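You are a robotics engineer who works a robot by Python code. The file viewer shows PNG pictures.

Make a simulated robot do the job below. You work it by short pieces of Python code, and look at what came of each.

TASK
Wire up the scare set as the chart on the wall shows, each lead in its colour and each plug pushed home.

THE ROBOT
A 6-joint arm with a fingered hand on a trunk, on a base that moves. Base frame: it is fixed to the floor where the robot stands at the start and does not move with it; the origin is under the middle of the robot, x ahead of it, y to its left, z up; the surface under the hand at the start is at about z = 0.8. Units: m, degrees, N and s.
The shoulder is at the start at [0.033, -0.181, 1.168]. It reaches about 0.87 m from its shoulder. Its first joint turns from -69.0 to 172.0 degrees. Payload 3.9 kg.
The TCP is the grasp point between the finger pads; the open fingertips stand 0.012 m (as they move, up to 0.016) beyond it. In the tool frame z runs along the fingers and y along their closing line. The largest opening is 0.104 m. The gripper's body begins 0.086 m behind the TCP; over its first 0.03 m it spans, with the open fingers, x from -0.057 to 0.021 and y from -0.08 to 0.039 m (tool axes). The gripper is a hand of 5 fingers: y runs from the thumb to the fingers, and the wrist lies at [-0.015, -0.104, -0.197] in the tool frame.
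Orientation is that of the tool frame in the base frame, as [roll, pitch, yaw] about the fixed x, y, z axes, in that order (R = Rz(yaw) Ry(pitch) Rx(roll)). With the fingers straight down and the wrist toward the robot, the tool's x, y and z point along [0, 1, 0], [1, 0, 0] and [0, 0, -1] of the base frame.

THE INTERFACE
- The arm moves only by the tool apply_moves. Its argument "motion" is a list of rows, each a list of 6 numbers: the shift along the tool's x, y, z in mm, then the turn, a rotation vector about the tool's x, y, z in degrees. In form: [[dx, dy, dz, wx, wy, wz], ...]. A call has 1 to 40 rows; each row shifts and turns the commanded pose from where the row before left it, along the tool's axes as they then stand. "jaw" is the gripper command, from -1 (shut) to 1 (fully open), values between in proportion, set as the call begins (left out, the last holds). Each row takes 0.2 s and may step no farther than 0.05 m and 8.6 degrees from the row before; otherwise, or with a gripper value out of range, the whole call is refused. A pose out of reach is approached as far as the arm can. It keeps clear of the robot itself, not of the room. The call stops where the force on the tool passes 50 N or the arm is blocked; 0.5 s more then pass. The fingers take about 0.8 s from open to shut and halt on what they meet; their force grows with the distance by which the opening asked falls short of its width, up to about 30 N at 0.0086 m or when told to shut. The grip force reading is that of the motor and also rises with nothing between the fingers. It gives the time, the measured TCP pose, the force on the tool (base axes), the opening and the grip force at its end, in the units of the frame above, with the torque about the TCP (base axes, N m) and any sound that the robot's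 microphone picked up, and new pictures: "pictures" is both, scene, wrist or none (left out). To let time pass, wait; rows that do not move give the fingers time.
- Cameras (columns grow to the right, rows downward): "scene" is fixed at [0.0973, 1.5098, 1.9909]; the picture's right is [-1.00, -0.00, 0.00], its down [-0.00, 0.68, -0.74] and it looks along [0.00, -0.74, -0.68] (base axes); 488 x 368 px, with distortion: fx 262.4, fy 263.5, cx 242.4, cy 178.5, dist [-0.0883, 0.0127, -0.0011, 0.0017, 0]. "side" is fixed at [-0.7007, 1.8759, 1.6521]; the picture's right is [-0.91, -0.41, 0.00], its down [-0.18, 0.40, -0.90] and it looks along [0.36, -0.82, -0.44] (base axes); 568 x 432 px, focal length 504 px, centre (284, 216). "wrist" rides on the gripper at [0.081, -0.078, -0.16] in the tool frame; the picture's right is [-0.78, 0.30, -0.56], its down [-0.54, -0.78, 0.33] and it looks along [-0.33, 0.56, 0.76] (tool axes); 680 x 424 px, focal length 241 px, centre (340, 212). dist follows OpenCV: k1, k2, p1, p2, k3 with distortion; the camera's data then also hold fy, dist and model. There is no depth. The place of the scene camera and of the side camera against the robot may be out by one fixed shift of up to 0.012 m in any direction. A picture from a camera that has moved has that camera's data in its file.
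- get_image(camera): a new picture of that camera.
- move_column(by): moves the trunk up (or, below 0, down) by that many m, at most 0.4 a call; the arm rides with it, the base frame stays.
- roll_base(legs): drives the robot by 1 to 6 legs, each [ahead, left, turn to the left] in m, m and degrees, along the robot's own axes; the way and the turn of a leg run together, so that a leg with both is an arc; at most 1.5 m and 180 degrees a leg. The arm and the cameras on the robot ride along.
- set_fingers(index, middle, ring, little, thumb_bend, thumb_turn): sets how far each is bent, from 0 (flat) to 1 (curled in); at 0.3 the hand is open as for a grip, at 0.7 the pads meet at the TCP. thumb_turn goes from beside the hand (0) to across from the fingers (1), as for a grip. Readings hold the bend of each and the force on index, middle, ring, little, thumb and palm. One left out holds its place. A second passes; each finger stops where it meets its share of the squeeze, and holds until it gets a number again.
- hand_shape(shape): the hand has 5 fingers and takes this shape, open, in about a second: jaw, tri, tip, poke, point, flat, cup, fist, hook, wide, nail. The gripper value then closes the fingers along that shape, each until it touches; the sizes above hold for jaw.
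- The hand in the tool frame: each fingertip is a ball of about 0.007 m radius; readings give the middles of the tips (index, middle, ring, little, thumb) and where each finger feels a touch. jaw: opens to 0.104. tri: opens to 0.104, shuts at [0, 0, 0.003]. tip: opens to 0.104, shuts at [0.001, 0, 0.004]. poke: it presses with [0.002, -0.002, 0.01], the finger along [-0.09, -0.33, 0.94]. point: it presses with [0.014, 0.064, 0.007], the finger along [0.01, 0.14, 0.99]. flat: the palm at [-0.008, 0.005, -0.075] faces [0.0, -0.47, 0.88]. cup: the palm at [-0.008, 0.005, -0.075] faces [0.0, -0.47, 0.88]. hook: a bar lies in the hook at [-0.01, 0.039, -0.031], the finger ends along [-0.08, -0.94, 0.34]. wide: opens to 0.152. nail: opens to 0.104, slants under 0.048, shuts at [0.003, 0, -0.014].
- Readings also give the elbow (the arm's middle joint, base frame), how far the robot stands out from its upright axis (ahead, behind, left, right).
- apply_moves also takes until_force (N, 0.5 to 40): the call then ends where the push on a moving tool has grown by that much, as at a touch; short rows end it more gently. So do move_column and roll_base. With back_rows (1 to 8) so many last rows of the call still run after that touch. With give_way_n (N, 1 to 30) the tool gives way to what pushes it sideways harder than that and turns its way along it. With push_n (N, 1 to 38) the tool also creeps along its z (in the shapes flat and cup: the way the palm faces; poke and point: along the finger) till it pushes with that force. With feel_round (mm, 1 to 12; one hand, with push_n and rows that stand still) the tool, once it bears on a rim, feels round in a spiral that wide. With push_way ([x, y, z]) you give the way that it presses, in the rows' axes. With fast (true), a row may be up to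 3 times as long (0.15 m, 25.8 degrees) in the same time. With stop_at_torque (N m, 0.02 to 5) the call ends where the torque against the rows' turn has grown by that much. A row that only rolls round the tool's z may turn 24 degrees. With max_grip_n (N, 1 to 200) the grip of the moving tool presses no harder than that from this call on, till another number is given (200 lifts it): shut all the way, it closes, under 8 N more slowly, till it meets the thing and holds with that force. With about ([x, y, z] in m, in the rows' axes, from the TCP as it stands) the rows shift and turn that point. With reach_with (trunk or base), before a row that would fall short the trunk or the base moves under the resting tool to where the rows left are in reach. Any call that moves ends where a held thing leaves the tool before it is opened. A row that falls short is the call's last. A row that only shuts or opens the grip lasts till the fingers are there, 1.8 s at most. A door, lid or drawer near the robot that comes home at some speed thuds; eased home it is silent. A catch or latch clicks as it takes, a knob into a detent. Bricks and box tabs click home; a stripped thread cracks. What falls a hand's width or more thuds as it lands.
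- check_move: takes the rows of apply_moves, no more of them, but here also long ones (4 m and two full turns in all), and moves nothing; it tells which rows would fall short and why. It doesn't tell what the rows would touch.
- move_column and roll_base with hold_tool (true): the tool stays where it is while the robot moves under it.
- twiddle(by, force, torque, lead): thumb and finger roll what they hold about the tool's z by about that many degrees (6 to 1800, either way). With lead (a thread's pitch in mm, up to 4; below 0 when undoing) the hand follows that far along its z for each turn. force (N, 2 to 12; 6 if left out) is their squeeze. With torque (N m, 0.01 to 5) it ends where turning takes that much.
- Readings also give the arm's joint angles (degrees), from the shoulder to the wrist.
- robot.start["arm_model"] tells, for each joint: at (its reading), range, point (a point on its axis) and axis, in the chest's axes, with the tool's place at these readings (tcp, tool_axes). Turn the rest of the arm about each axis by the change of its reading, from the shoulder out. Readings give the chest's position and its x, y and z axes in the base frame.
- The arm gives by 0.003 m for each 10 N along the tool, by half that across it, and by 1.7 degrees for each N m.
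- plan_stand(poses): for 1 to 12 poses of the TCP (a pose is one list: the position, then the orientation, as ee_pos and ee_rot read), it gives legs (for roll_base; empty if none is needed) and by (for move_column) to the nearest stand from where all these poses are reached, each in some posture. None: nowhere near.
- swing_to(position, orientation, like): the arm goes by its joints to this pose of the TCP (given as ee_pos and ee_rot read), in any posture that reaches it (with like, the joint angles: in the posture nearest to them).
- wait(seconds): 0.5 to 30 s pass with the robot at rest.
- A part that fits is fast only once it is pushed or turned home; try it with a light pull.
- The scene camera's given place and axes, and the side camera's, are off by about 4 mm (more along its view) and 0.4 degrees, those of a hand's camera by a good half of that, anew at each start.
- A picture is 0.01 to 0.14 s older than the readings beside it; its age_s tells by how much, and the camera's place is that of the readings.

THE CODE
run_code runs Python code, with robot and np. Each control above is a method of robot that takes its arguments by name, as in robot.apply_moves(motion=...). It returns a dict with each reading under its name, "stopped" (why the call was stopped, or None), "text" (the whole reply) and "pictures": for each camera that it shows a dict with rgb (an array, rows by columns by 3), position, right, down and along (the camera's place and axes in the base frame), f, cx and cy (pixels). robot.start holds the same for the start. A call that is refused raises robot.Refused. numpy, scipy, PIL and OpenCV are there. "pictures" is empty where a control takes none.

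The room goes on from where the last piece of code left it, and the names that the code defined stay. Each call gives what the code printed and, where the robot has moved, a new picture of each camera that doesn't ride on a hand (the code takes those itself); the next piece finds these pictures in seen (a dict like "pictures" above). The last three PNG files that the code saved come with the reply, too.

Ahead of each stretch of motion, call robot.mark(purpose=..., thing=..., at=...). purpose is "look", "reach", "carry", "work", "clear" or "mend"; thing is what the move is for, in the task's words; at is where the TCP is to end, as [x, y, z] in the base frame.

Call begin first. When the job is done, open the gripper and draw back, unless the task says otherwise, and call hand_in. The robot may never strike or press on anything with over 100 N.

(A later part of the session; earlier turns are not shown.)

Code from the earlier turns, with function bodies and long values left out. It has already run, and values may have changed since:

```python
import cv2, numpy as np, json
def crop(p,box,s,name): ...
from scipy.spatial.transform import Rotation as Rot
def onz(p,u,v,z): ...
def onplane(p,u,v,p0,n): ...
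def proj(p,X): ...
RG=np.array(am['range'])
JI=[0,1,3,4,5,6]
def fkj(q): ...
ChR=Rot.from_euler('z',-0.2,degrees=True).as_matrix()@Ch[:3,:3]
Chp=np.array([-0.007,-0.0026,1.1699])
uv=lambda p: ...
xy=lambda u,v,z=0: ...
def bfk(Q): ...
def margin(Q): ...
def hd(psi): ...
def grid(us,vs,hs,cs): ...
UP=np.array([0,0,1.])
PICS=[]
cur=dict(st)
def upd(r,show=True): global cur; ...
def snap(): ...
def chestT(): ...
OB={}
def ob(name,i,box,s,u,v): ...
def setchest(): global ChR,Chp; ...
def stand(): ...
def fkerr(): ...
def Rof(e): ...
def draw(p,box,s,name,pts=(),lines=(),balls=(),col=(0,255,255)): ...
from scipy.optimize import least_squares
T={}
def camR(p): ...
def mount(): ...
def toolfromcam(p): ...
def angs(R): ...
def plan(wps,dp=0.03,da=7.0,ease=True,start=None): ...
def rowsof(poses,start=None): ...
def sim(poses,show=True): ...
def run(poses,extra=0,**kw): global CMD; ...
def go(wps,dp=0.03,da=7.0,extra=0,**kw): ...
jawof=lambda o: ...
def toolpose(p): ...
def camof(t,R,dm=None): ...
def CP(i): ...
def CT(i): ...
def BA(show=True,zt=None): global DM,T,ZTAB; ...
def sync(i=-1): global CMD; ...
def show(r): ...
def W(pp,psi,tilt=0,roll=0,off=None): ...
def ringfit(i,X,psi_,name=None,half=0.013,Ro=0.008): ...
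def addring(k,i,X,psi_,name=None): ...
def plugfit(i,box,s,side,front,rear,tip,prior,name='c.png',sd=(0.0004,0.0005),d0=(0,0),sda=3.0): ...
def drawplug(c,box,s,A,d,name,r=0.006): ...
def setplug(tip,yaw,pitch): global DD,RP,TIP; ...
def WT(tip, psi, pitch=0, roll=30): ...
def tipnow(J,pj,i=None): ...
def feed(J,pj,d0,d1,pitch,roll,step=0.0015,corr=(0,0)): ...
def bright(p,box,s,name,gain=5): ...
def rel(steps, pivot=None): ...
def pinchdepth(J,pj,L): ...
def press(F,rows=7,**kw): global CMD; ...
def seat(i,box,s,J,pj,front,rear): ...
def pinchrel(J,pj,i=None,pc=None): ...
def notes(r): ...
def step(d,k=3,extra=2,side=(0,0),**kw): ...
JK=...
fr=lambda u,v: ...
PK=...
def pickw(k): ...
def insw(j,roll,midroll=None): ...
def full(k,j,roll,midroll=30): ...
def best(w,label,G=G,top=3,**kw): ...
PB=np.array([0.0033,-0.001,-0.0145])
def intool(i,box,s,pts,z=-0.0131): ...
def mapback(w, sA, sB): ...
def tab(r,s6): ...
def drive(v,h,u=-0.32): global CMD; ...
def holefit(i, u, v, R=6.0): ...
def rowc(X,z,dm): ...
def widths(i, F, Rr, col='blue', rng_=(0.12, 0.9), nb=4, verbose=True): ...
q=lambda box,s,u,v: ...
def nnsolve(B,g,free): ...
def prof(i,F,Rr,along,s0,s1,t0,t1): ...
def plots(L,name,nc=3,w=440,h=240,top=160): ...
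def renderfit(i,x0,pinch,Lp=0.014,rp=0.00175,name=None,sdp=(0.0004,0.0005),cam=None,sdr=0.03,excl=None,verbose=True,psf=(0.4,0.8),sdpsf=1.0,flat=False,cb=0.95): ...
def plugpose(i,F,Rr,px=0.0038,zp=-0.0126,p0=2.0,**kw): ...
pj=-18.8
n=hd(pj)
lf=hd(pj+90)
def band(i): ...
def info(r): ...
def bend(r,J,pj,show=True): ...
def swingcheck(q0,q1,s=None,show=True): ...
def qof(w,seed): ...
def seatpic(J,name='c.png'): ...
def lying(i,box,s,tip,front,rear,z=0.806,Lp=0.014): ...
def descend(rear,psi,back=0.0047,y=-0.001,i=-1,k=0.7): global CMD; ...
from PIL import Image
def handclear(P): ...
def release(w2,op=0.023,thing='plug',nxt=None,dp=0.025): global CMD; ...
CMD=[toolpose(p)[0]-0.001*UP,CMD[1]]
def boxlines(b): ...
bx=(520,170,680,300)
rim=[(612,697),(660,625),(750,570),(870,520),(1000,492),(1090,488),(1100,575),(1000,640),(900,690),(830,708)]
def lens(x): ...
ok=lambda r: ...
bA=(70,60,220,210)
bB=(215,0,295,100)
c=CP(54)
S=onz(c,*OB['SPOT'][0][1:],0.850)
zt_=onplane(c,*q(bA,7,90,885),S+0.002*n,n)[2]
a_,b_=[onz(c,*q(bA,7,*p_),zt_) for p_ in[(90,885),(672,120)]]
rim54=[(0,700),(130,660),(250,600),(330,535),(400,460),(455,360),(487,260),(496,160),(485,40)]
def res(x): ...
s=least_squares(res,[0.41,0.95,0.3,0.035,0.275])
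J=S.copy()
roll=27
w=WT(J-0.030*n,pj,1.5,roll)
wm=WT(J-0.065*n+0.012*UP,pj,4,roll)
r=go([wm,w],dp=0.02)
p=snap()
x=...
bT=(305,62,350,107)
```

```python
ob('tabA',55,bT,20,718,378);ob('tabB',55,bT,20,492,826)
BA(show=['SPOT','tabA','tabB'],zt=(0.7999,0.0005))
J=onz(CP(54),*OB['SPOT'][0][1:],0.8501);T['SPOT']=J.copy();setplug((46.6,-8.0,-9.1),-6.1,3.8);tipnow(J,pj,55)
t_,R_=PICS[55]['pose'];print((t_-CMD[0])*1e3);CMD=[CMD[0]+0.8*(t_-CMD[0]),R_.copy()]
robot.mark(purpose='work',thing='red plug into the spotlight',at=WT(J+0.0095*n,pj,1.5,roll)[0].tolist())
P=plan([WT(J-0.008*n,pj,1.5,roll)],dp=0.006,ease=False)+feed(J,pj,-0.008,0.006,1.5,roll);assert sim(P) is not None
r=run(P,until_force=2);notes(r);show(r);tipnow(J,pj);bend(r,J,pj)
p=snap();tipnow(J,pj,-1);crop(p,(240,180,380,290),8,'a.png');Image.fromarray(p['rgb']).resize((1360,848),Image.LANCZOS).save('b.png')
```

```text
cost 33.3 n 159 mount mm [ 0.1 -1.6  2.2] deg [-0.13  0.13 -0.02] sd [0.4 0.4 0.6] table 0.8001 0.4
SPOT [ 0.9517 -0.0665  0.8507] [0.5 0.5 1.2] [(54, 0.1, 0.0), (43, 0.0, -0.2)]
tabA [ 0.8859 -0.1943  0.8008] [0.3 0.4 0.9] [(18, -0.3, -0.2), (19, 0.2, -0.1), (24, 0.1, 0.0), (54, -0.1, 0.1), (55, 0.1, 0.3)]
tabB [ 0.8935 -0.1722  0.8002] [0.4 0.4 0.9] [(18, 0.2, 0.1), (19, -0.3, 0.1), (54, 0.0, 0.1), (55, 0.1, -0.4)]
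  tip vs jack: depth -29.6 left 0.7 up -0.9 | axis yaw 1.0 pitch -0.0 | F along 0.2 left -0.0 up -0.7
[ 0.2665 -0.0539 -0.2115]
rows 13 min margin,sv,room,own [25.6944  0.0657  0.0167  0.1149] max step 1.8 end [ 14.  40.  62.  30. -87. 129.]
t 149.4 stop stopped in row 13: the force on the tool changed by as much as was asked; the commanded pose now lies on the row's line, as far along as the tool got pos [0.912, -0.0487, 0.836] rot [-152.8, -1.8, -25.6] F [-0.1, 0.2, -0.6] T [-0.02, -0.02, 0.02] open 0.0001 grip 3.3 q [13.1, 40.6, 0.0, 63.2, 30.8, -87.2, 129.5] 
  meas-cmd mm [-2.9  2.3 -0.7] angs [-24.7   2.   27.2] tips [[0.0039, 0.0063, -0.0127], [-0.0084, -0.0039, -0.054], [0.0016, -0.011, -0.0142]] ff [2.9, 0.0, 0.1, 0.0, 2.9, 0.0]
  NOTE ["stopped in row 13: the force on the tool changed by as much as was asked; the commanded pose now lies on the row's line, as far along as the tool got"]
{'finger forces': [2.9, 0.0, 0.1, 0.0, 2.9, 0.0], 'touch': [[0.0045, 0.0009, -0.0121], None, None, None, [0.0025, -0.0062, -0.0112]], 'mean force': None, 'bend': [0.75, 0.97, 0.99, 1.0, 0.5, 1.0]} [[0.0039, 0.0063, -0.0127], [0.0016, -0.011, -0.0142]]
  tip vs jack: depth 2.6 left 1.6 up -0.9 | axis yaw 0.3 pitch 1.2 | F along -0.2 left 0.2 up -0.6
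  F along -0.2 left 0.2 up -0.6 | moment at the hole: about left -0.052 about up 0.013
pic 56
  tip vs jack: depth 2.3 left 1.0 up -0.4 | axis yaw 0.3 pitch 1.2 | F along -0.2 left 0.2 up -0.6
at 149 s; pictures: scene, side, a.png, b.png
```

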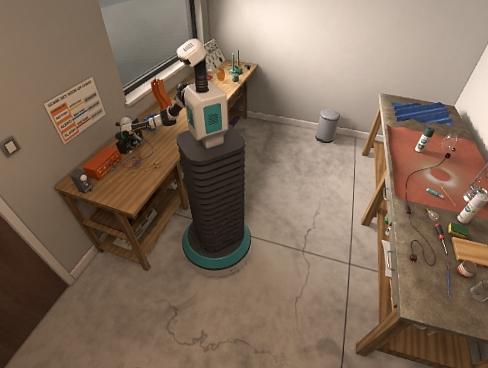

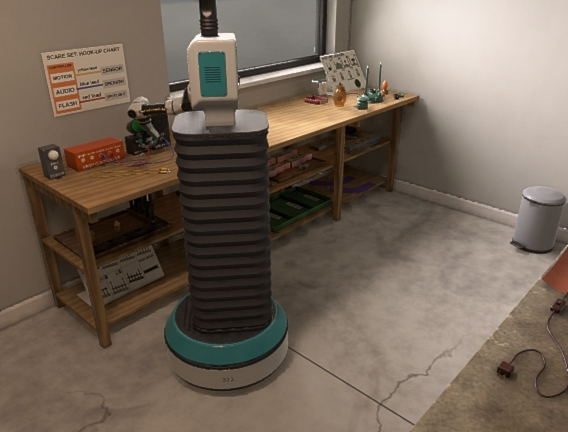

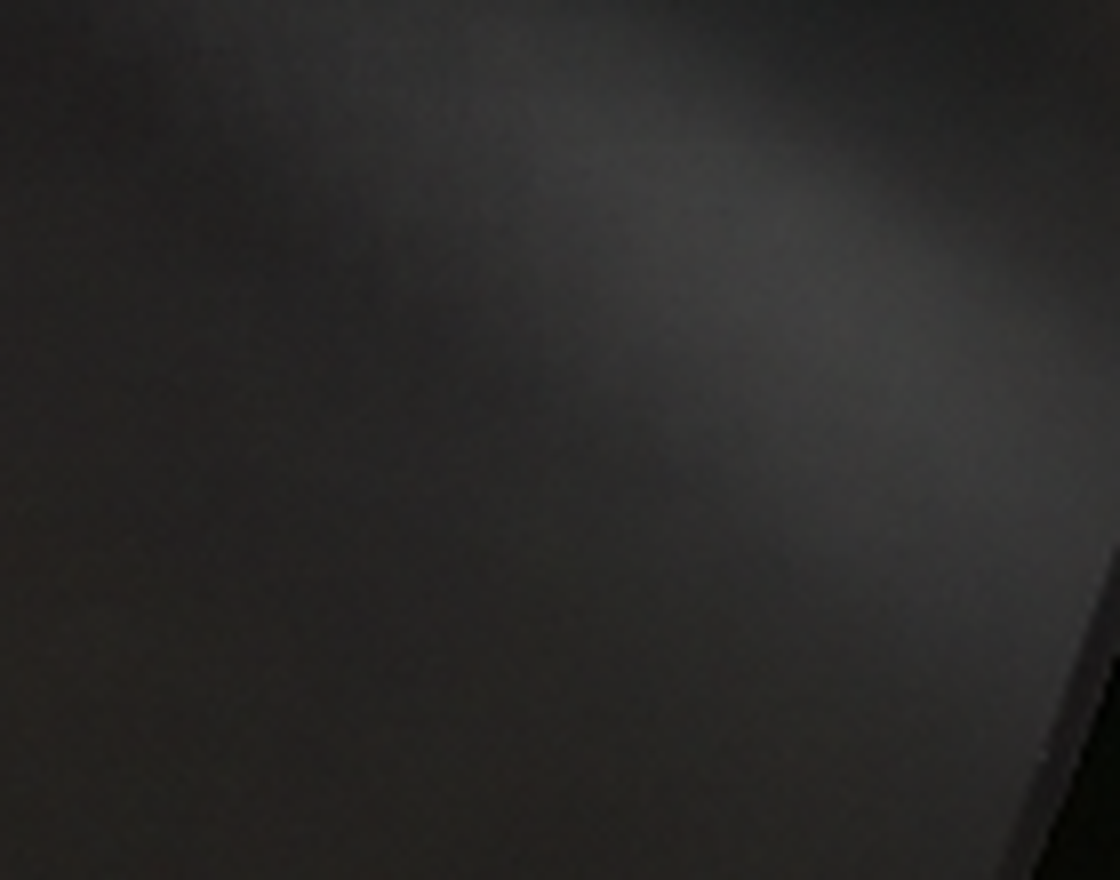

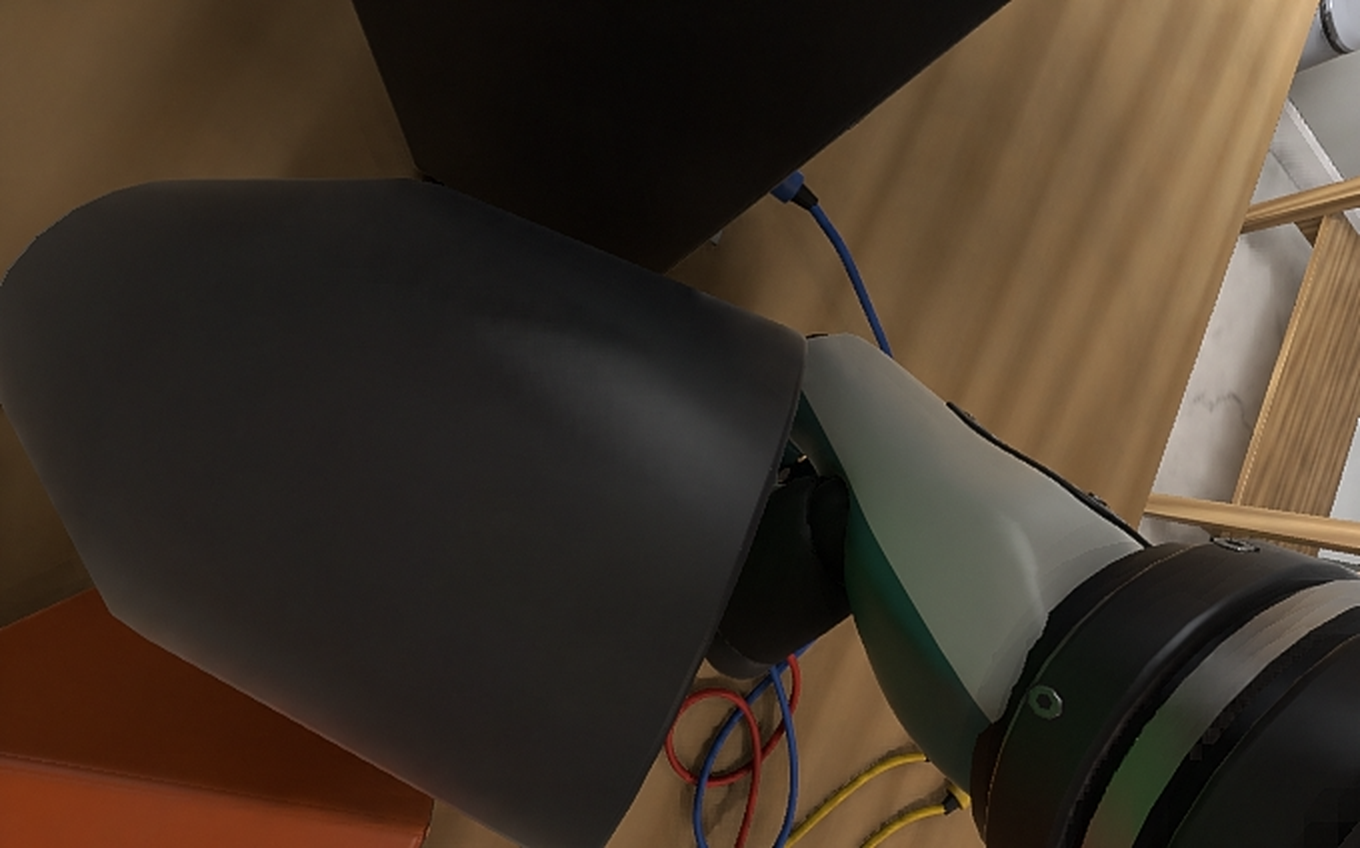

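```python
PP=np.array([0.0045,-0.003,-0.012])
def step2(d,dt,k=4,extra=2,side=(0,0),**kw):
    global TIP,DD,RP
    v=d*n+side[0]*1e-3*lf+side[1]*1e-3*UP;c0=CMD[0]+CMD[1]@PP;P=[]
    for j in range(1,k+1):
        R=CMD[1]@Rot.from_euler('y',dt*j/k,degrees=True).as_matrix();P.append((c0+v*j/k-R@PP,R))
    r=run(P,extra=extra,**kw);print('  touch',r.get('touch'));notes(r)
    Ri=Rot.from_euler('y',-dt,degrees=True).as_matrix();TIP=PP+Ri@(TIP-PP);DD=Ri@DD;RP=Ri@RP
    return r
t_,R_=toolpose(PICS[56]);CMD=[t_.copy(),R_.copy()]
r=step2(0.0048,2.5,k=4,side=(0,0.5));show(r);tipnow(J,pj);bend(r,J,pj)
p=snap();tipnow(J,pj,-1)
```

```text
t 150.9 stop None pos [0.9157, -0.0508, 0.8358] rot [-152.7, -4.0, -27.0] F [-3.9, 1.6, -0.7] T [-0.05, -0.03, 0.02] open 0.0 grip 5.9 q [11.9, 40.5, 0.0, 64.5, 29.6, -85.7, 132.1] 
  meas-cmd mm [-0.9  0.  -1.1] angs [-24.9   4.5  27.2] tips [[0.0039, 0.0063, -0.0127], [-0.0078, -0.0019, -0.0585], [0.0023, -0.0097, -0.0144]] ff [5.5, 0.1, 0.0, 0.0, 5.8, 0.1]
  touch [[0.004, 0.0006, -0.0118], None, None, None, [0.0049, -0.0049, -0.0109]]
{'finger forces': [5.5, 0.1, 0.0, 0.0, 5.8, 0.1], 'touch': [[0.004, 0.0006, -0.0118], None, None, None, [0.0049, -0.0049, -0.0109]], 'mean force': [-4.09, 1.31, -0.4], 'bend': [0.76, 1.0, 1.0, 1.0, 0.5, 1.0]} [[0.0039, 0.0063, -0.0127], [0.0023, -0.0097, -0.0144]]
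  tip vs jack: depth 6.2 left 0.5 up -1.0 | axis yaw 0.1 pitch 1.2 | F along -4.3 left -0.1 up -0.4
  F along -4.2 left 0.3 up -0.7 | moment at the hole: about left -0.015 about up 0.022
pic 57
  tip vs jack: depth 5.6 left 0.4 up -0.3 | axis yaw 0.2 pitch 1.2 | F along -4.3 left -0.1 up -0.4
at 151 s; pictures: scene, side
```

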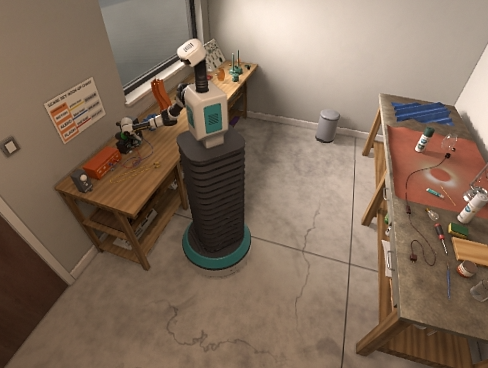

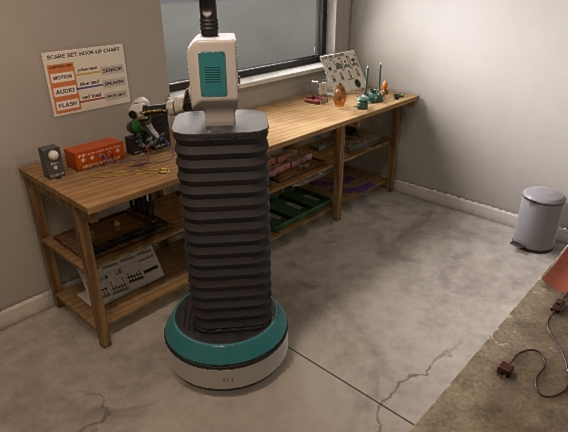

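```python
r=step2(0.007,3.0,k=4,side=(0.6,1.3),jaw=-1,max_grip_n=12);show(r);tipnow(J,pj);M=bend(r,J,pj)
if 'snap' not in r['text'] and abs(M@lf)<0.12 and abs(M[2])<0.12 and np.array(r['mean force'])@n>-15:
    r=step2(0.0045,0.5,k=3,side=(0.3,1.2));show(r);tipnow(J,pj);bend(r,J,pj)
```

```text
t 152.2 stop None pos [0.9189, -0.0517, 0.8367] rot [-152.4, -6.3, -28.5] F [-11.3, 3.7, -0.8] T [-0.05, -0.13, -0.1] open 0.0 grip 11.9 q [11.3, 40.3, 0.0, 65.0, 28.5, -84.1, 134.4] 
  meas-cmd mm [-5.2  1.  -1.3] angs [-25.2   7.1  27.4] tips [[0.0049, 0.0056, -0.0135], [-0.0078, -0.0019, -0.0585], [0.0002, -0.0093, -0.0161]] ff [15.0, 0.0, 0.0, 0.1, 11.7, 0.1]
  touch [[0.0063, 0.0024, -0.0113], None, None, None, [0.0035, -0.0048, -0.0113]]
{'finger forces': [15.0, 0.0, 0.0, 0.1, 11.7, 0.1], 'touch': [[0.0063, 0.0024, -0.0113], None, None, None, [0.0035, -0.0048, -0.0113]], 'mean force': [-11.53, 3.01, -2.37], 'bend': [0.75, 1.0, 1.0, 1.0, 0.5, 1.0]} [[0.0049, 0.0056, -0.0135], [0.0002, -0.0093, -0.0161]]
  tip vs jack: depth 9.0 left 0.6 up -0.2 | axis yaw -0.0 pitch 0.9 | F along -11.9 left -0.9 up -2.4
  F along -11.9 left -0.1 up -0.8 | moment at the hole: about left -0.013 about up -0.053
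t 153.3 stop None pos [0.9224, -0.0542, 0.8369] rot [-152.8, -6.5, -28.6] F [-11.5, 2.1, -0.8] T [0.01, -0.06, -0.14] open 0.0 grip 12.0 q [12.4, 40.0, 0.0, 63.7, 27.6, -83.9, 134.1] 
  meas-cmd mm [-6.1 -0.3 -2.3] angs [-25.3   7.3  27. ] tips [[0.0047, 0.0068, -0.0123], [-0.0078, -0.0019, -0.0585], [0.0002, -0.0093, -0.0161]] ff [16.2, 0.1, 0.1, 0.0, 12.4, 0.1]
  touch [[0.0063, 0.0029, -0.0113], None, None, None, [0.002, -0.0038, -0.0111]]
  NOTE ['heard: snap']
{'finger forces': [16.2, 0.1, 0.1, 0.0, 12.4, 0.1], 'touch': [[0.0063, 0.0029, -0.0113], None, None, None, [0.002, -0.0038, -0.0111]], 'mean force': [-11.83, 2.72, -1.66], 'bend': [0.75, 1.0, 1.0, 1.0, 0.5, 1.0]} [[0.0047, 0.0068, -0.0123], [0.0002, -0.0093, -0.0161]]
  tip vs jack: depth 13.1 left -0.5 up -0.2 | axis yaw 0.1 pitch 0.5 | F along -12.1 left -1.2 up -1.7
  F along -11.6 left -1.7 up -0.8 | moment at the hole: about left 0.069 about up -0.050
at 153 s; pictures: scene, side
```

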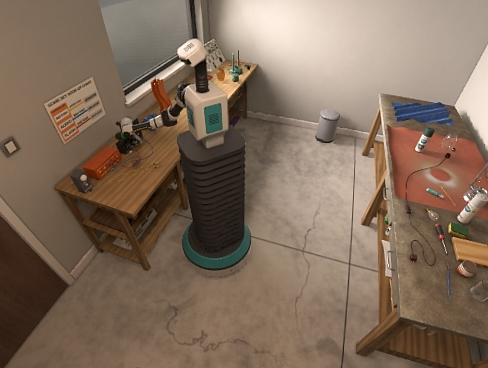

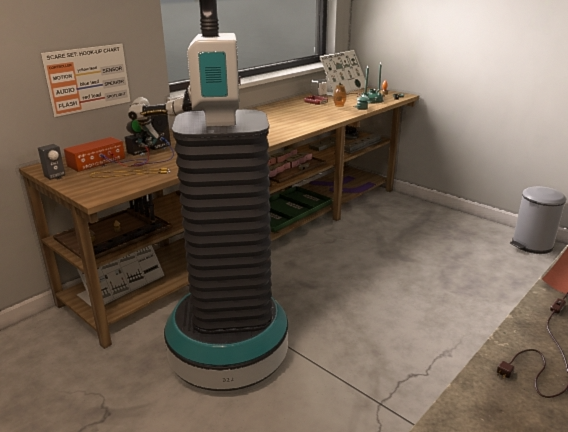

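```python
robot.mark(purpose='work',thing='red plug in the spotlight, light pull',at=(CMD[0]-0.0085*n).tolist())
r=step(-0.0088,k=4,side=(-0.3,-1));tipnow(J,pj);show(r)
for k in('y1','y2'):print(k,PK[k],uv(PK[k][0]),proj(CP(54),PK[k][0]))
bY=(365,315,435,390);crop(PICS[54],bY,13,'a.png');print(RG)
```

```text
t 154.8 stop None pos [0.9212, -0.0501, 0.8386] rot [-152.4, -7.2, -28.7] F [2.2, -0.9, -0.3] T [0.02, 0.03, 0.03] open 0.0 grip 8.2 q [10.2, 40.5, 0.0, 66.9, 28.2, -84.0, 135.8] 
  meas-cmd mm [1.1 1.3 0.4] angs [-25.    8.1  27.4] tips [[0.0047, 0.0068, -0.0123], [-0.0078, -0.0019, -0.0585], [0.0018, -0.0095, -0.0154]] ff [11.0, 0.0, 0.1, 0.1, 10.6, 0.0]
  touch [[0.0044, 0.0015, -0.0106], None, None, None, [0.0036, -0.0054, -0.0111]]
  tip vs jack: depth 10.4 left 2.9 up 2.1 | axis yaw 0.0 pitch 1.3 | F along 1.4 left -1.0 up -0.9
{'finger forces': [11.0, 0.0, 0.1, 0.1, 10.6, 0.0], 'touch': [[0.0044, 0.0015, -0.0106], None, None, None, [0.0036, -0.0054, -0.0111]], 'mean force': [0.99, -1.35, -0.93], 'bend': [0.75, 1.0, 1.0, 1.0, 0.5, 1.0]} [[0.0047, 0.0068, -0.0123], [0.0018, -0.0095, -0.0154]]
y1 (array([0.6972, 0.1205, 0.8062]), -149.5) [0.1071 0.3687] [395.5954 374.8006]
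y2 (array([0.7173, 0.0861, 0.8061]), -149.5) [0.1371 0.3425] [384.1173 343.0546]
[[ -66.  170.]
 [ -23.  147.]
 [   0.    0.]
 [   2.  144.]
 [-164.  164.]
 [-115.  115.]
 [-172.  172.]]
at 155 s; pictures: scene, side, a.png
```

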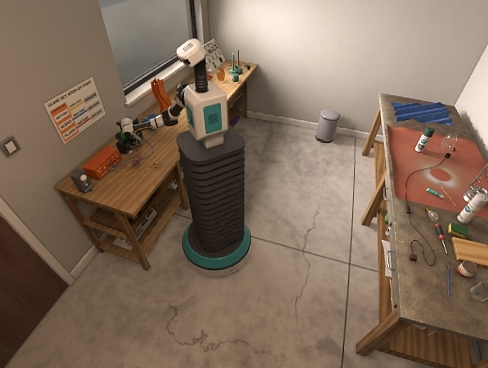

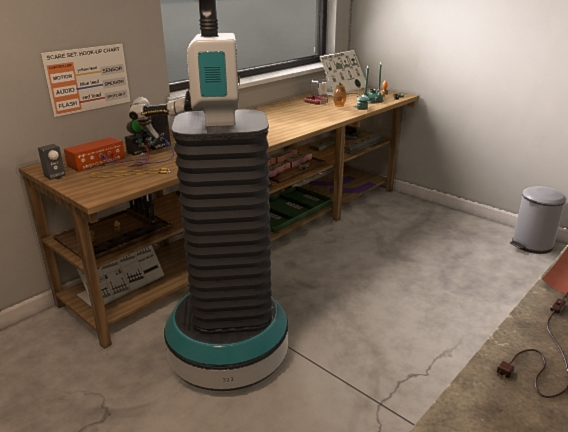

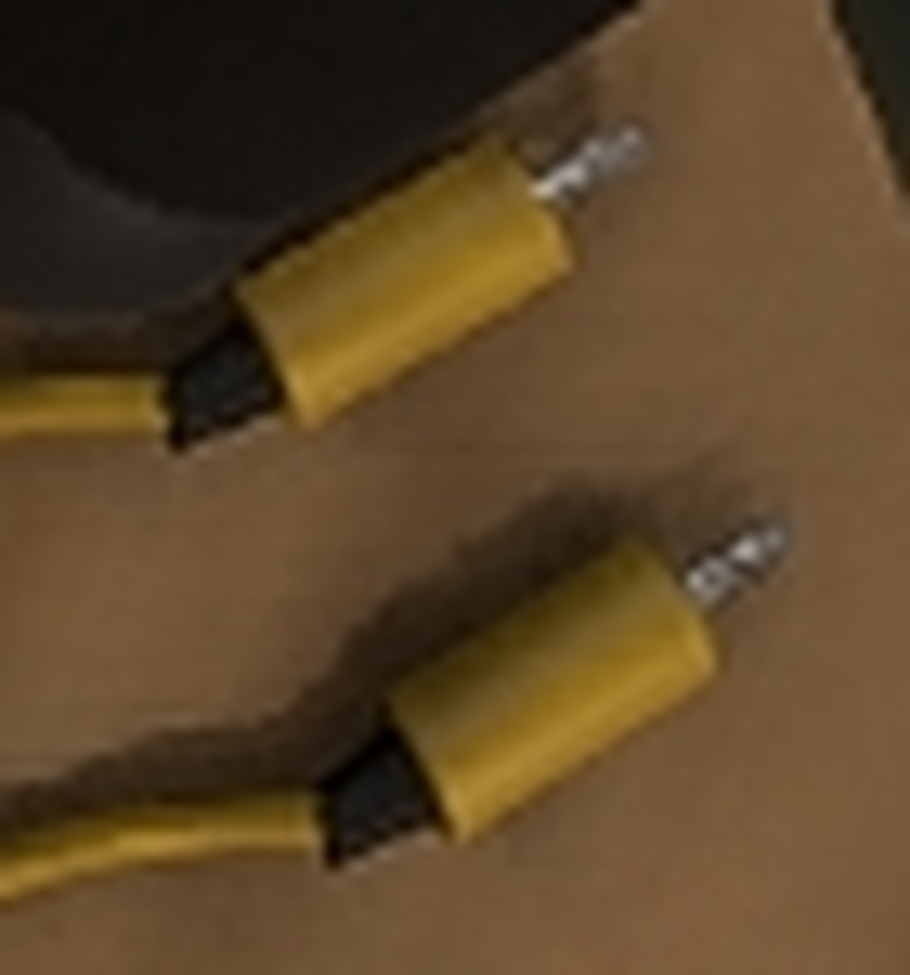

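```python
ry2,py2=lying(54,bY,13,(650,135),(535,198),(270,355));ry1,py1=lying(54,bY,13,(792,530),(680,595),(420,770))
PK['y2']=(ry2,py2);PK['y1']=(ry1,py1)
for k in('MOTION','SENS'):JK[k]=T[k].copy()
print(JK.keys())
rr=best(pickw('y2'),'y2 here',G=[tuple(stand())])
rr=best(pickw('y1'),'y1 here',G=[tuple(stand())])
Gs=grid([-0.32],np.arange(0.30,0.76,0.03),[25,30,35,40,45,50,55,60],[0])
rr=best(pickw('y2'),'y2',G=Gs)
rr=best(insw('MOTION',12,22),'MOTION 12',G=Gs)
rr=best(insw('SENS',30),'SENS 30',G=Gs)
rr=best(full('y2','MOTION',12),'y2->MOTION',G=Gs)
rr=best(full('y1','MOTION',12),'y1->MOTION',G=Gs)
rr=best(full('y1','SENS',25),'y1->SENS',G=Gs)
```

```text
rear [0.7157 0.0854 0.806 ] heading -149.9 pin,body 0.0125 0.028
rear [0.6952 0.1199 0.806 ] heading -149.4 pin,body 0.0124 0.0285
dict_keys(['MOTION', 'AUDIO', 'FLASH', 'SENS', 'SPOT'])
y2 here 2
   j5-1 j6+1 1.61 v 0.39 h 29 [-11  51  77 -90  81  69] [ -9  47  71 -94  81  66] [33.539  0.08   0.104  0.119]
   j5+1 j6-1 1.38 v 0.39 h 29 [-15  53 102  88 -79 -87] [-12  47  97  83 -81 -91] [31.857  0.069  0.104  0.116]
y1 here 1
   j5-1 j6+1 1.74 v 0.39 h 29 [-12  48  83 -94  81  75] [-10  44  78 -97  81  71] [34.276  0.087  0.104  0.113]
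y2 77
   j5-1 j6+1 1.79 v 0.30 h 35 [ -4  45  75 -96  82  77] [ -3  42  70 -99  81  72] [33.125  0.09   0.104  0.11 ]
   j5-1 j6+1 1.75 v 0.30 h 30 [   4   39   73 -104   89   75] [   4   36   67 -107   87   71] [26.311  0.09   0.104  0.099]
   j5-1 j6+1 1.73 v 0.36 h 30 [ -6  47  75 -94  84  71] [ -4  43  70 -98  84  67] [30.941  0.086  0.104  0.113]
   j5+1 j6-1 1.70 v 0.33 h 30 [ -4  41  99  78 -89 -83] [ -2  37  94  74 -89 -88] [25.767  0.085  0.104  0.097]
   j5+1 j6-1 1.57 v 0.39 h 25 [ -5  43  98  80 -91 -89] [ -3  39  93  76 -91 -93] [23.585  0.082  0.104  0.101]
   j5+1 j6-1 1.54 v 0.36 h 30 [ -9  47 100  83 -84 -85] [ -7  42  95  79 -85 -89] [29.058  0.077  0.104  0.107]
MOTION 12 40
   j5-1 j6+1 0.94 v 0.51 h 50 [ -26   72   84 -113   75  -25] [  18   53   38 -150   87  -59] [14.13   0.051  0.076  0.141]
   j5-1 j6+1 0.87 v 0.57 h 45 [ -31   75   85 -110   70  -29] [  16   53   40 -150   86  -62] [14.383  0.043  0.076  0.142]
   j5-1 j6+1 0.82 v 0.45 h 55 [ -21   68   82 -115   80  -23] [  22   52   32 -152   87  -57] [12.367  0.043  0.076  0.14 ]
   j5+1 j6-1 0.95 v 0.63 h 35 [-21  56 103  46 -90 156] [ 24  36  45  12 -89 121] [14.244  0.048  0.076  0.106]
   j5+1 j6-1 0.86 v 0.69 h 30 [-22  58 101  47 -87 150] [ 27  36  41   9 -86 115] [17.044  0.043  0.073  0.106]
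   j5+1 j6-1 0.83 v 0.66 h 30 [-14  50 100  40 -95 147] [ 30  33  39   6 -86 117] [14.79   0.042  0.074  0.099]
SENS 30 48
   j5-1 j6+1 1.13 v 0.72 h 40 [ -17   64   83 -118   76  -36] [  18   51   39 -137   77  -69] [27.476  0.057  0.042  0.138]
   j5-1 j6+1 1.11 v 0.66 h 45 [ -13   62   83 -120   79  -32] [  19   51   38 -137   78  -64] [27.424  0.056  0.042  0.138]
   j5-1 j6+1 1.10 v 0.63 h 50 [ -18   65   82 -116   75  -28] [  15   54   38 -132   76  -61] [32.432  0.055  0.042  0.143]
   j5+1 j6-1 1.09 v 0.75 h 35 [-14  50 102  45 -90 153] [ 21  39  53  30 -85 122] [18.714  0.054  0.042  0.113]
   j5+1 j6-1 1.05 v 0.72 h 35 [ -7  42 100  39 -97 150] [ 26  35  50  26 -85 122] [18.416  0.053  0.042  0.105]
   j5+1 j6-1 1.03 v 0.66 h 40 [ -4  40  99  37 -99 154] [ 26  35  49  26 -86 127] [16.276  0.052  0.042  0.105]
y2->MOTION 0
y1->MOTION 0
y1->SENS 0
at 155 s; pictures: none, as the robot has not moved
```

```python
qc=np.array(cur['joint angles']);pk=ry2-0.005*hd(py2);out=[]
seedE=np.array([-11,51,0,77,-90,81,69.])
for du in(0.12,0.16,0.20):
  for zs in(0.90,0.95,1.0,1.05):
    for (ps,tl,rl) in[(pj,10,20),(pj,25,20),(pj-15,25,10),(pj,35,10),(pj+20,15,10),(pj+20,25,0)]:
      w0=W(xy(0.408-du,0.275,zs),ps,tl,rl,PB);q0=qof(w0,qc)
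      if q0 is None or margin(q0[None])[0]<6:continue
      for ze in(0.87,0.92,0.97,1.02):
        for (dps,te,re) in[(0,0,0),(20,0,0),(40,0,0),(20,0,15),(20,0,-15),(20,15,0),(20,-15,0)]:
          w1=W(np.r_[pk[:2],ze],py2+dps,te,re,PB);q1=qof(w1,seedE)
          if q1 is None:continue
          cl,dv,zm=swingcheck(q0,q1,show=False)
          out.append((dv,cl,zm-min(w0[0][2],w1[0][2]),du,zs,ps-pj,tl,rl,ze,dps,te,re))
out=np.array(out);print(len(out))
m=(out[:,1]>0.05)&(out[:,2]>-0.04)
o=out[m];print(len(o));print(o[np.argsort(o[:,0])][:25].round(3))
print(out[np.argsort(out[:,0])][:10].round(3))
```

```text
713
312
[[  0.181   0.067   0.      0.2     0.9    20.     25.      0.      0.97   20.    -15.      0.   ]
 [  0.19    0.063   0.      0.2     0.9     0.     35.     10.      0.97   20.    -15.      0.   ]
 [  0.194   0.06    0.      0.2     0.9     0.     25.     20.      0.97   20.    -15.      0.   ]
 [  0.196   0.088   0.      0.2     0.95   20.     25.      0.      0.97   20.    -15.      0.   ]
 [  0.198   0.054   0.      0.2     0.9    20.     15.     10.      0.97   20.    -15.      0.   ]
 [  0.202   0.072   0.      0.2     0.9    20.     25.      0.      0.97    0.      0.      0.   ]
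 [  0.202   0.072   0.      0.2     0.9    20.     25.      0.      0.92   20.    -15.      0.   ]
 [  0.205   0.059   0.      0.16    0.95   20.     25.      0.      0.97   20.    -15.      0.   ]
 [  0.205   0.08    0.      0.2     0.95    0.     35.     10.      0.97   20.    -15.      0.   ]
 [  0.208   0.06   -0.      0.12    1.     20.     25.      0.      0.97   20.    -15.      0.   ]
 [  0.208   0.078  -0.      0.2     0.95   20.     15.     10.      0.97   20.    -15.      0.   ]
 [  0.21    0.093  -0.      0.12    1.05   20.     25.      0.      0.97   20.    -15.      0.   ]
 [  0.211   0.068   0.      0.2     0.9     0.     35.     10.      0.92   20.    -15.      0.   ]
 [  0.212   0.066   0.      0.2     0.9     0.     35.     10.      0.97    0.      0.      0.   ]
 [  0.212   0.058   0.      0.12    1.05   20.     25.      0.      0.87   20.    -15.      0.   ]
 [  0.212   0.08   -0.      0.16    1.     20.     25.      0.      0.97   20.    -15.      0.   ]
 [  0.212   0.056   0.      0.16    0.95    0.     35.     10.      0.97   20.    -15.      0.   ]
 [  0.213   0.058  -0.      0.12    1.      0.     35.     10.      0.97   20.    -15.      0.   ]
 [  0.213   0.058   0.      0.2     0.9    20.     25.      0.      0.87   20.    -15.      0.   ]
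 [  0.213   0.053   0.      0.12    1.     20.     25.      0.      0.87   20.    -15.      0.   ]
 [  0.216   0.051  -0.      0.12    1.     20.     15.     10.      0.97   20.    -15.      0.   ]
 [  0.218   0.06    0.      0.2     0.9     0.     25.     20.      0.97    0.      0.      0.   ]
 [  0.218   0.074   0.      0.2     0.9    20.     25.      0.      0.92    0.      0.      0.   ]
 [  0.218   0.056   0.      0.16    0.95   20.     25.      0.      0.87   20.    -15.      0.   ]
 [  0.219   0.052   0.      0.16    0.95   20.     15.     10.      0.97   20.    -15.      0.   ]]
[[  0.181   0.067   0.      0.2     0.9    20.     25.      0.      0.97   20.    -15.      0.   ]
 [  0.19    0.063   0.      0.2     0.9     0.     35.     10.      0.97   20.    -15.      0.   ]
 [  0.194   0.06    0.      0.2     0.9     0.     25.     20.      0.97   20.    -15.      0.   ]
 [  0.195   0.044   0.      0.16    0.9    20.     25.      0.      0.97   20.    -15.      0.   ]
 [  0.196   0.088   0.      0.2     0.95   20.     25.      0.      0.97   20.    -15.      0.   ]
 [  0.198   0.054   0.      0.2     0.9    20.     15.     10.      0.97   20.    -15.      0.   ]
 [  0.199   0.017   0.      0.12    0.9    20.     25.      0.      0.97   20.    -15.      0.   ]
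 [  0.202   0.072   0.      0.2     0.9    20.     25.      0.      0.97    0.      0.      0.   ]
 [  0.202   0.072   0.      0.2     0.9    20.     25.      0.      0.92   20.    -15.      0.   ]
 [  0.202   0.036   0.      0.16    0.9     0.     35.     10.      0.97   20.    -15.      0.   ]]
at 155 s; pictures: none, as the robot has not moved
```

```python
def fkw(Q):
    s=stand();pp,RR,_,_=bfk(np.atleast_2d(Q));Rz=Rot.from_euler('z',s[2],degrees=True).as_matrix()
    return [((p_@ChR.T+Chp)@Rz.T+[s[0],s[1],0],Rz@ChR@R_) for p_,R_ in zip(pp,RR)]
print(fkw(qc)[0][0],cur['ee_pos'])
wa=W(xy(0.408-0.17,0.275,0.915),pj,20,22,PB);qa=qof(wa,qc)
wb=W(np.r_[pk[:2],0.90],py2+5,0,0,PB);qb=qof(wb,seedE);print(qa,qb)
print(swingcheck(qa,qb))
for t0,t1 in[(0,0.8),(0,0.75),(0,0.7),(0.1,0.8),(0.15,0.85),(0.2,1),(0.25,1),(0.3,1)]:
    a_,b_=qa+t0*(qb-qa),qa+t1*(qb-qa);print(t0,t1,np.round(swingcheck(a_,b_,show=False),3),a_[JI].round(),b_[JI].round(),angs(fkw(a_)[0][1]).round(),angs(fkw(b_)[0][1]).round())
```

```text
[ 0.92   -0.0563  0.8414] [0.9212, -0.0501, 0.8386]
[-23.6887  47.2624   0.     115.667   21.4118 -93.6204 167.4898] [-10.4266  52.9261   0.      79.4962 -89.1502  84.9661  68.9308]
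[[0.24  0.28  0.901 0.094 0.197 0.13  0.   ]
 [0.292 0.315 0.926 0.094 0.18  0.131 0.068]
 [0.33  0.352 0.96  0.048 0.169 0.132 0.13 ]
 [0.351 0.39  0.996 0.042 0.164 0.133 0.183]
 [0.352 0.428 1.027 0.052 0.163 0.134 0.225]
 [0.337 0.462 1.046 0.094 0.165 0.135 0.253]
 [0.31  0.488 1.05  0.134 0.168 0.136 0.263]
 [0.276 0.504 1.037 0.168 0.171 0.137 0.253]
 [0.241 0.504 1.011 0.188 0.158 0.138 0.224]
 [0.207 0.488 0.976 0.168 0.146 0.138 0.18 ]
 [0.179 0.456 0.939 0.135 0.135 0.139 0.126]
 [0.157 0.408 0.907 0.106 0.124 0.14  0.065]
 [0.14  0.348 0.886 0.088 0.113 0.141 0.   ]]
(np.float64(0.04198855000994117), np.float64(0.26274167960395267), np.float64(0.8855009722392526))
0 0.8 [0.035 0.175 0.901] [-24.  47. 116.  21. -94. 167.] [-13.  52.  87. -67.  49.  89.] [-19.  20.  22.] [176.  -8. -20.]
0 0.75 [0.039 0.154 0.901] [-24.  47. 116.  21. -94. 167.] [-14.  52.  89. -62.  40.  94.] [-19.  20.  22.] [164.  -5. -27.]
0 0.7 [0.036 0.134 0.901] [-24.  47. 116.  21. -94. 167.] [-14.  51.  90. -56.  31.  98.] [-19.  20.  22.] [151.   1. -32.]
0.1 0.8 [0.033 0.153 0.932] [-22.  48. 112.  10. -76. 158.] [-13.  52.  87. -67.  49.  89.] [ 3. 36. 24.] [176.  -8. -20.]
0.15 0.85 [0.034 0.154 0.932] [-22.  48. 110.   5. -67. 153.] [-12.  52.  85. -73.  58.  84.] [15. 43. 21.] [-174.   -9.  -14.]
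0.2 1 [0.035 0.163 0.886] [-21.  48. 108.  -1. -58. 148.] [-10.  53.  79. -89.  85.  69.] [26. 49. 15.] [-145.   -0.   -0.]
0.25 1 [0.042 0.144 0.886] [-20.  49. 107.  -6. -49. 143.] [-10.  53.  79. -89.  85.  69.] [36. 53.  8.] [-145.   -0.   -0.]
0.3 1 [0.044 0.125 0.886] [-20.  49. 105. -12. -40. 138.] [-10.  53.  79. -89.  85.  69.] [46. 55.  0.] [-145.   -0.   -0.]
at 155 s; pictures: none, as the robot has not moved
```

```python
wa=W(xy(0.222,0.28,0.92),pj+8,22,20,PB);qa=qof(wa,qc)
wb=W(np.r_[pk[:2],0.89],py2+3,0,0,PB);qb=qof(wb,seedE);qs=qa+0.78*(qb-qa);print(qa[JI].round(),qs[JI].round());print(swingcheck(qa,qs))
def release(w2,op=0.023,thing='plug',nxt=None,dp=0.025,bk=0.004):
    global CMD
    CMD=[np.array(cur['ee_pos']),Rof(cur['ee_rot'])];p,R=CMD;n=hd(pj);a=angs(R)
    zt=R[:,2];w1=(p-0.024*zt-bk*n,*a);p1=p-0.006*zt-0.2*bk*n
    P=[(p,R)]*2+[(p1,R)]+plan([w1]+w2,dp=dp,start=(p1,R));assert sim(P) is not None
    robot.mark(purpose='clear' if nxt is None else 'reach',thing=thing if nxt is None else nxt,at=w2[-1][0].tolist())
    return run(P,jaw=jawof(op))
r=release([wa],op=0.017,thing='red plug in the spotlight',bk=0.012,dp=0.028);notes(r);show(r)
p=snap();seatpic(J);Image.fromarray(p['rgb']).resize((1360,848),Image.LANCZOS).save('a.png')
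```

```text
[-27.  45. 119.  15. -93. 162.] [-14.  51.  87. -66.  45.  90.]
[[0.224 0.284 0.906 0.1   0.218 0.127 0.   ]
 [0.264 0.312 0.923 0.108 0.205 0.128 0.045]
 [0.295 0.341 0.946 0.083 0.194 0.129 0.085]
 [0.318 0.37  0.972 0.055 0.185 0.129 0.118]
 [0.329 0.4   0.997 0.063 0.179 0.13  0.14 ]
 [0.331 0.428 1.017 0.063 0.176 0.131 0.153]
 [0.323 0.454 1.032 0.087 0.176 0.132 0.155]
 [0.308 0.476 1.038 0.118 0.176 0.133 0.146]
 [0.287 0.493 1.034 0.146 0.176 0.133 0.129]
 [0.263 0.502 1.022 0.17  0.176 0.134 0.105]
 [0.238 0.503 1.002 0.183 0.168 0.135 0.075]
 [0.214 0.494 0.977 0.167 0.156 0.136 0.04 ]
 [0.192 0.475 0.949 0.142 0.146 0.137 0.   ]]
(np.float64(0.055302430715166925), np.float64(0.15454680665192444), np.float64(0.9058629502255775))
rows 11 min margin,sv,room,own [6.0215 0.042  0.0251 0.1143] max step 9.4 end [-27.  45. 119.  15. -93. 162.]
t 158.1 stop None pos [0.7785, 0.0021, 0.9054] rot [-158.5, -20.6, -18.6] F [0.4, 0.1, 0.2] T [0.0, -0.02, 0.0] open 0.0178 grip 0.0 q [-29.1, 48.3, 0.0, 120.1, 16.9, -91.5, 165.0] 
  meas-cmd mm [-2.6 -1.4 -0.5] angs [-10.7  22.   20.1] tips [[0.0032, 0.016, -0.014], [-0.0094, -0.0043, -0.0468], [0.0031, -0.0155, -0.0152]] ff [0.1, 0.1, 0.0, 0.0, 0.0, 0.0]
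{'finger forces': [0.1, 0.1, 0.0, 0.0, 0.0, 0.0], 'touch': None, 'mean force': None, 'bend': [0.72, 0.93, 0.95, 0.96, 0.5, 1.0]} [[0.0032, 0.016, -0.014], [0.0031, -0.0155, -0.0152]]
pic 58
(151, 137, 223, 197)
at 158 s; pictures: scene, side, c.png, b.png, a.png
```

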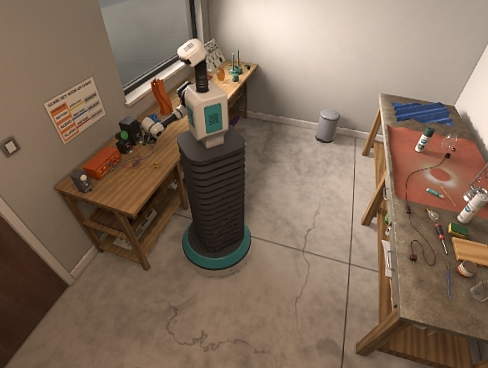

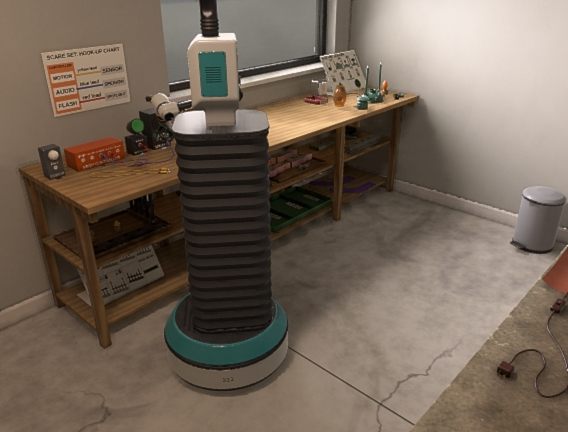

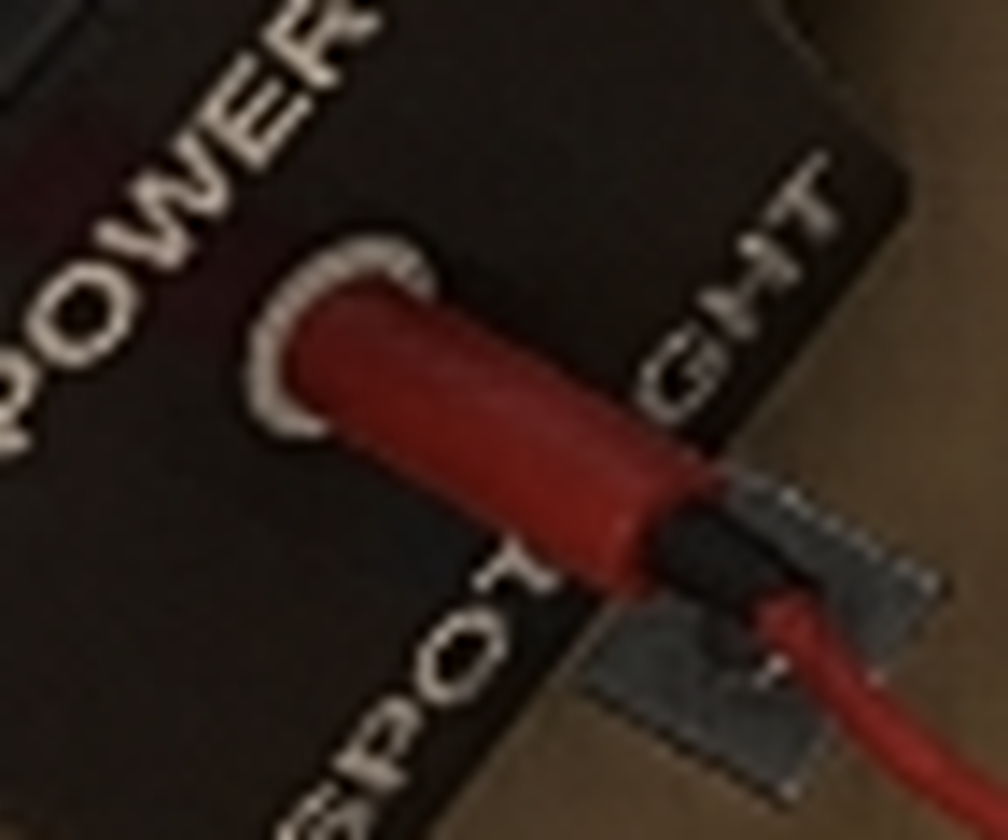

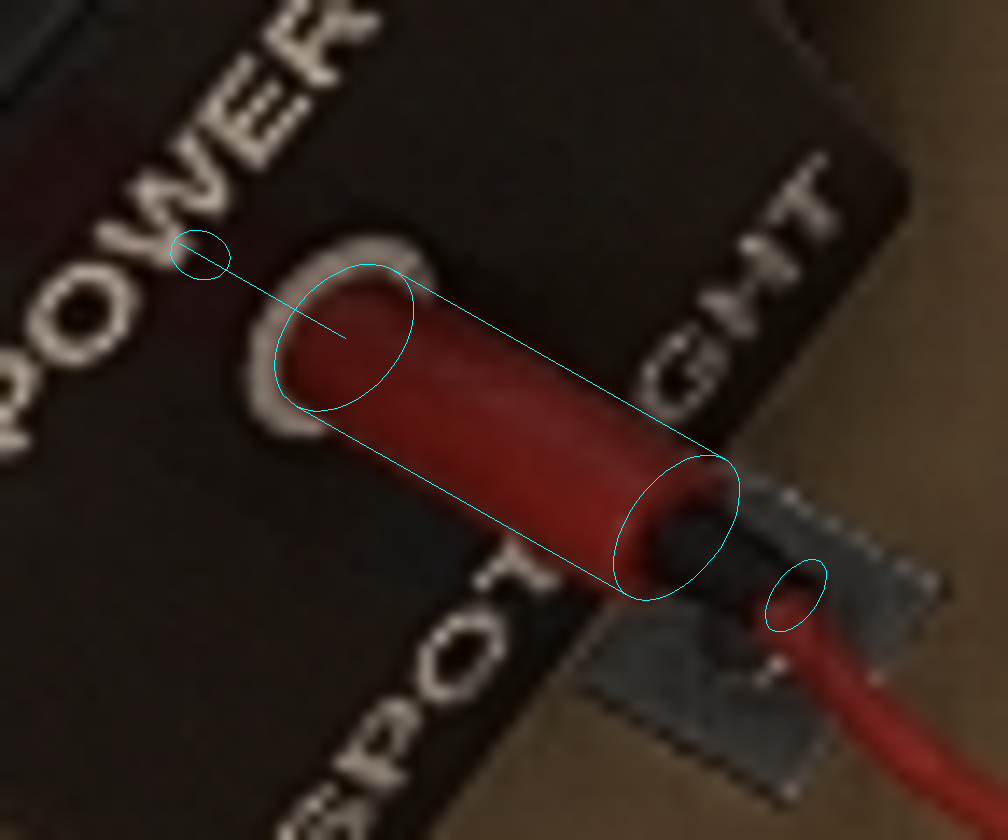

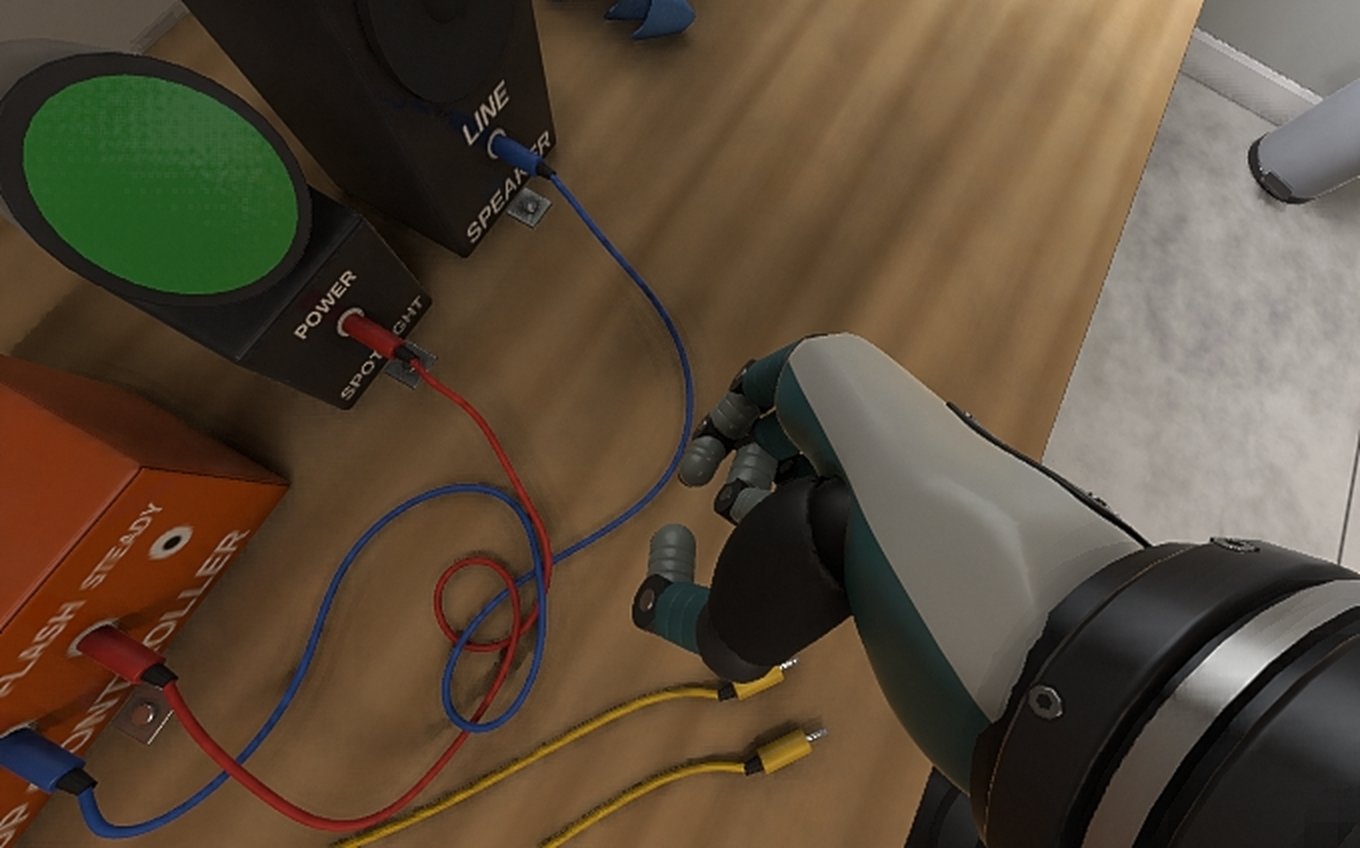

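```python
qa=np.array(cur['joint angles']);qs=qa+0.78*(qb-qa);print(swingcheck(qa,qs,show=False))
ps,Rs=fkw(qs)[0];e=Rot.from_matrix(Rs).as_euler('xyz',degrees=True)
hov=W(pk+0.032*UP,py2,0,-1,PB)
robot.mark(purpose='reach',thing='yellow plug',at=hov[0].tolist())
r=upd(robot.swing_to(position=ps.tolist(),orientation=e.tolist(),like=qs.tolist()));notes(r)
CMD=[np.array(r['ee_pos']),Rof(r['ee_rot'])];print(angs(CMD[1]))
def unw(w,ref):return (w[0],ref+(w[1]-ref+180)%360-180,w[2],w[3])
a0=angs(CMD[1])[0]
pm,Rm=fkw(qa+0.92*(qb-qa))[0]
P=plan([unw((pm,*angs(Rm)),a0),unw(hov,a0)],dp=0.03);Q=sim(P);print(handclear(P).round(3))
```

```text
(np.float64(0.0563064539121963), np.float64(0.1526466491330793), np.float64(0.907528881805695))
t 162.9 stop None pos [0.8086, 0.1925, 0.9484] rot [158.2, 6.6, 168.4] F [-0.3, 1.2, 0.7] T [0.0, -0.01, -0.02] open 0.0178 grip 0.1 q [-15.5, 52.0, 0.0, 87.7, -64.9, 44.2, 89.9] 
[171.0321  -7.1033 -21.6482]
rows 9 min margin,sv,room,own [32.916   0.0759  0.1093  0.1264] max step 5.8 end [ -8.  45.  69. -94.  82.  64.]
[0.152 0.147 0.14  0.128 0.112 0.093 0.072 0.049 0.037]
at 163 s; pictures: scene, side
```

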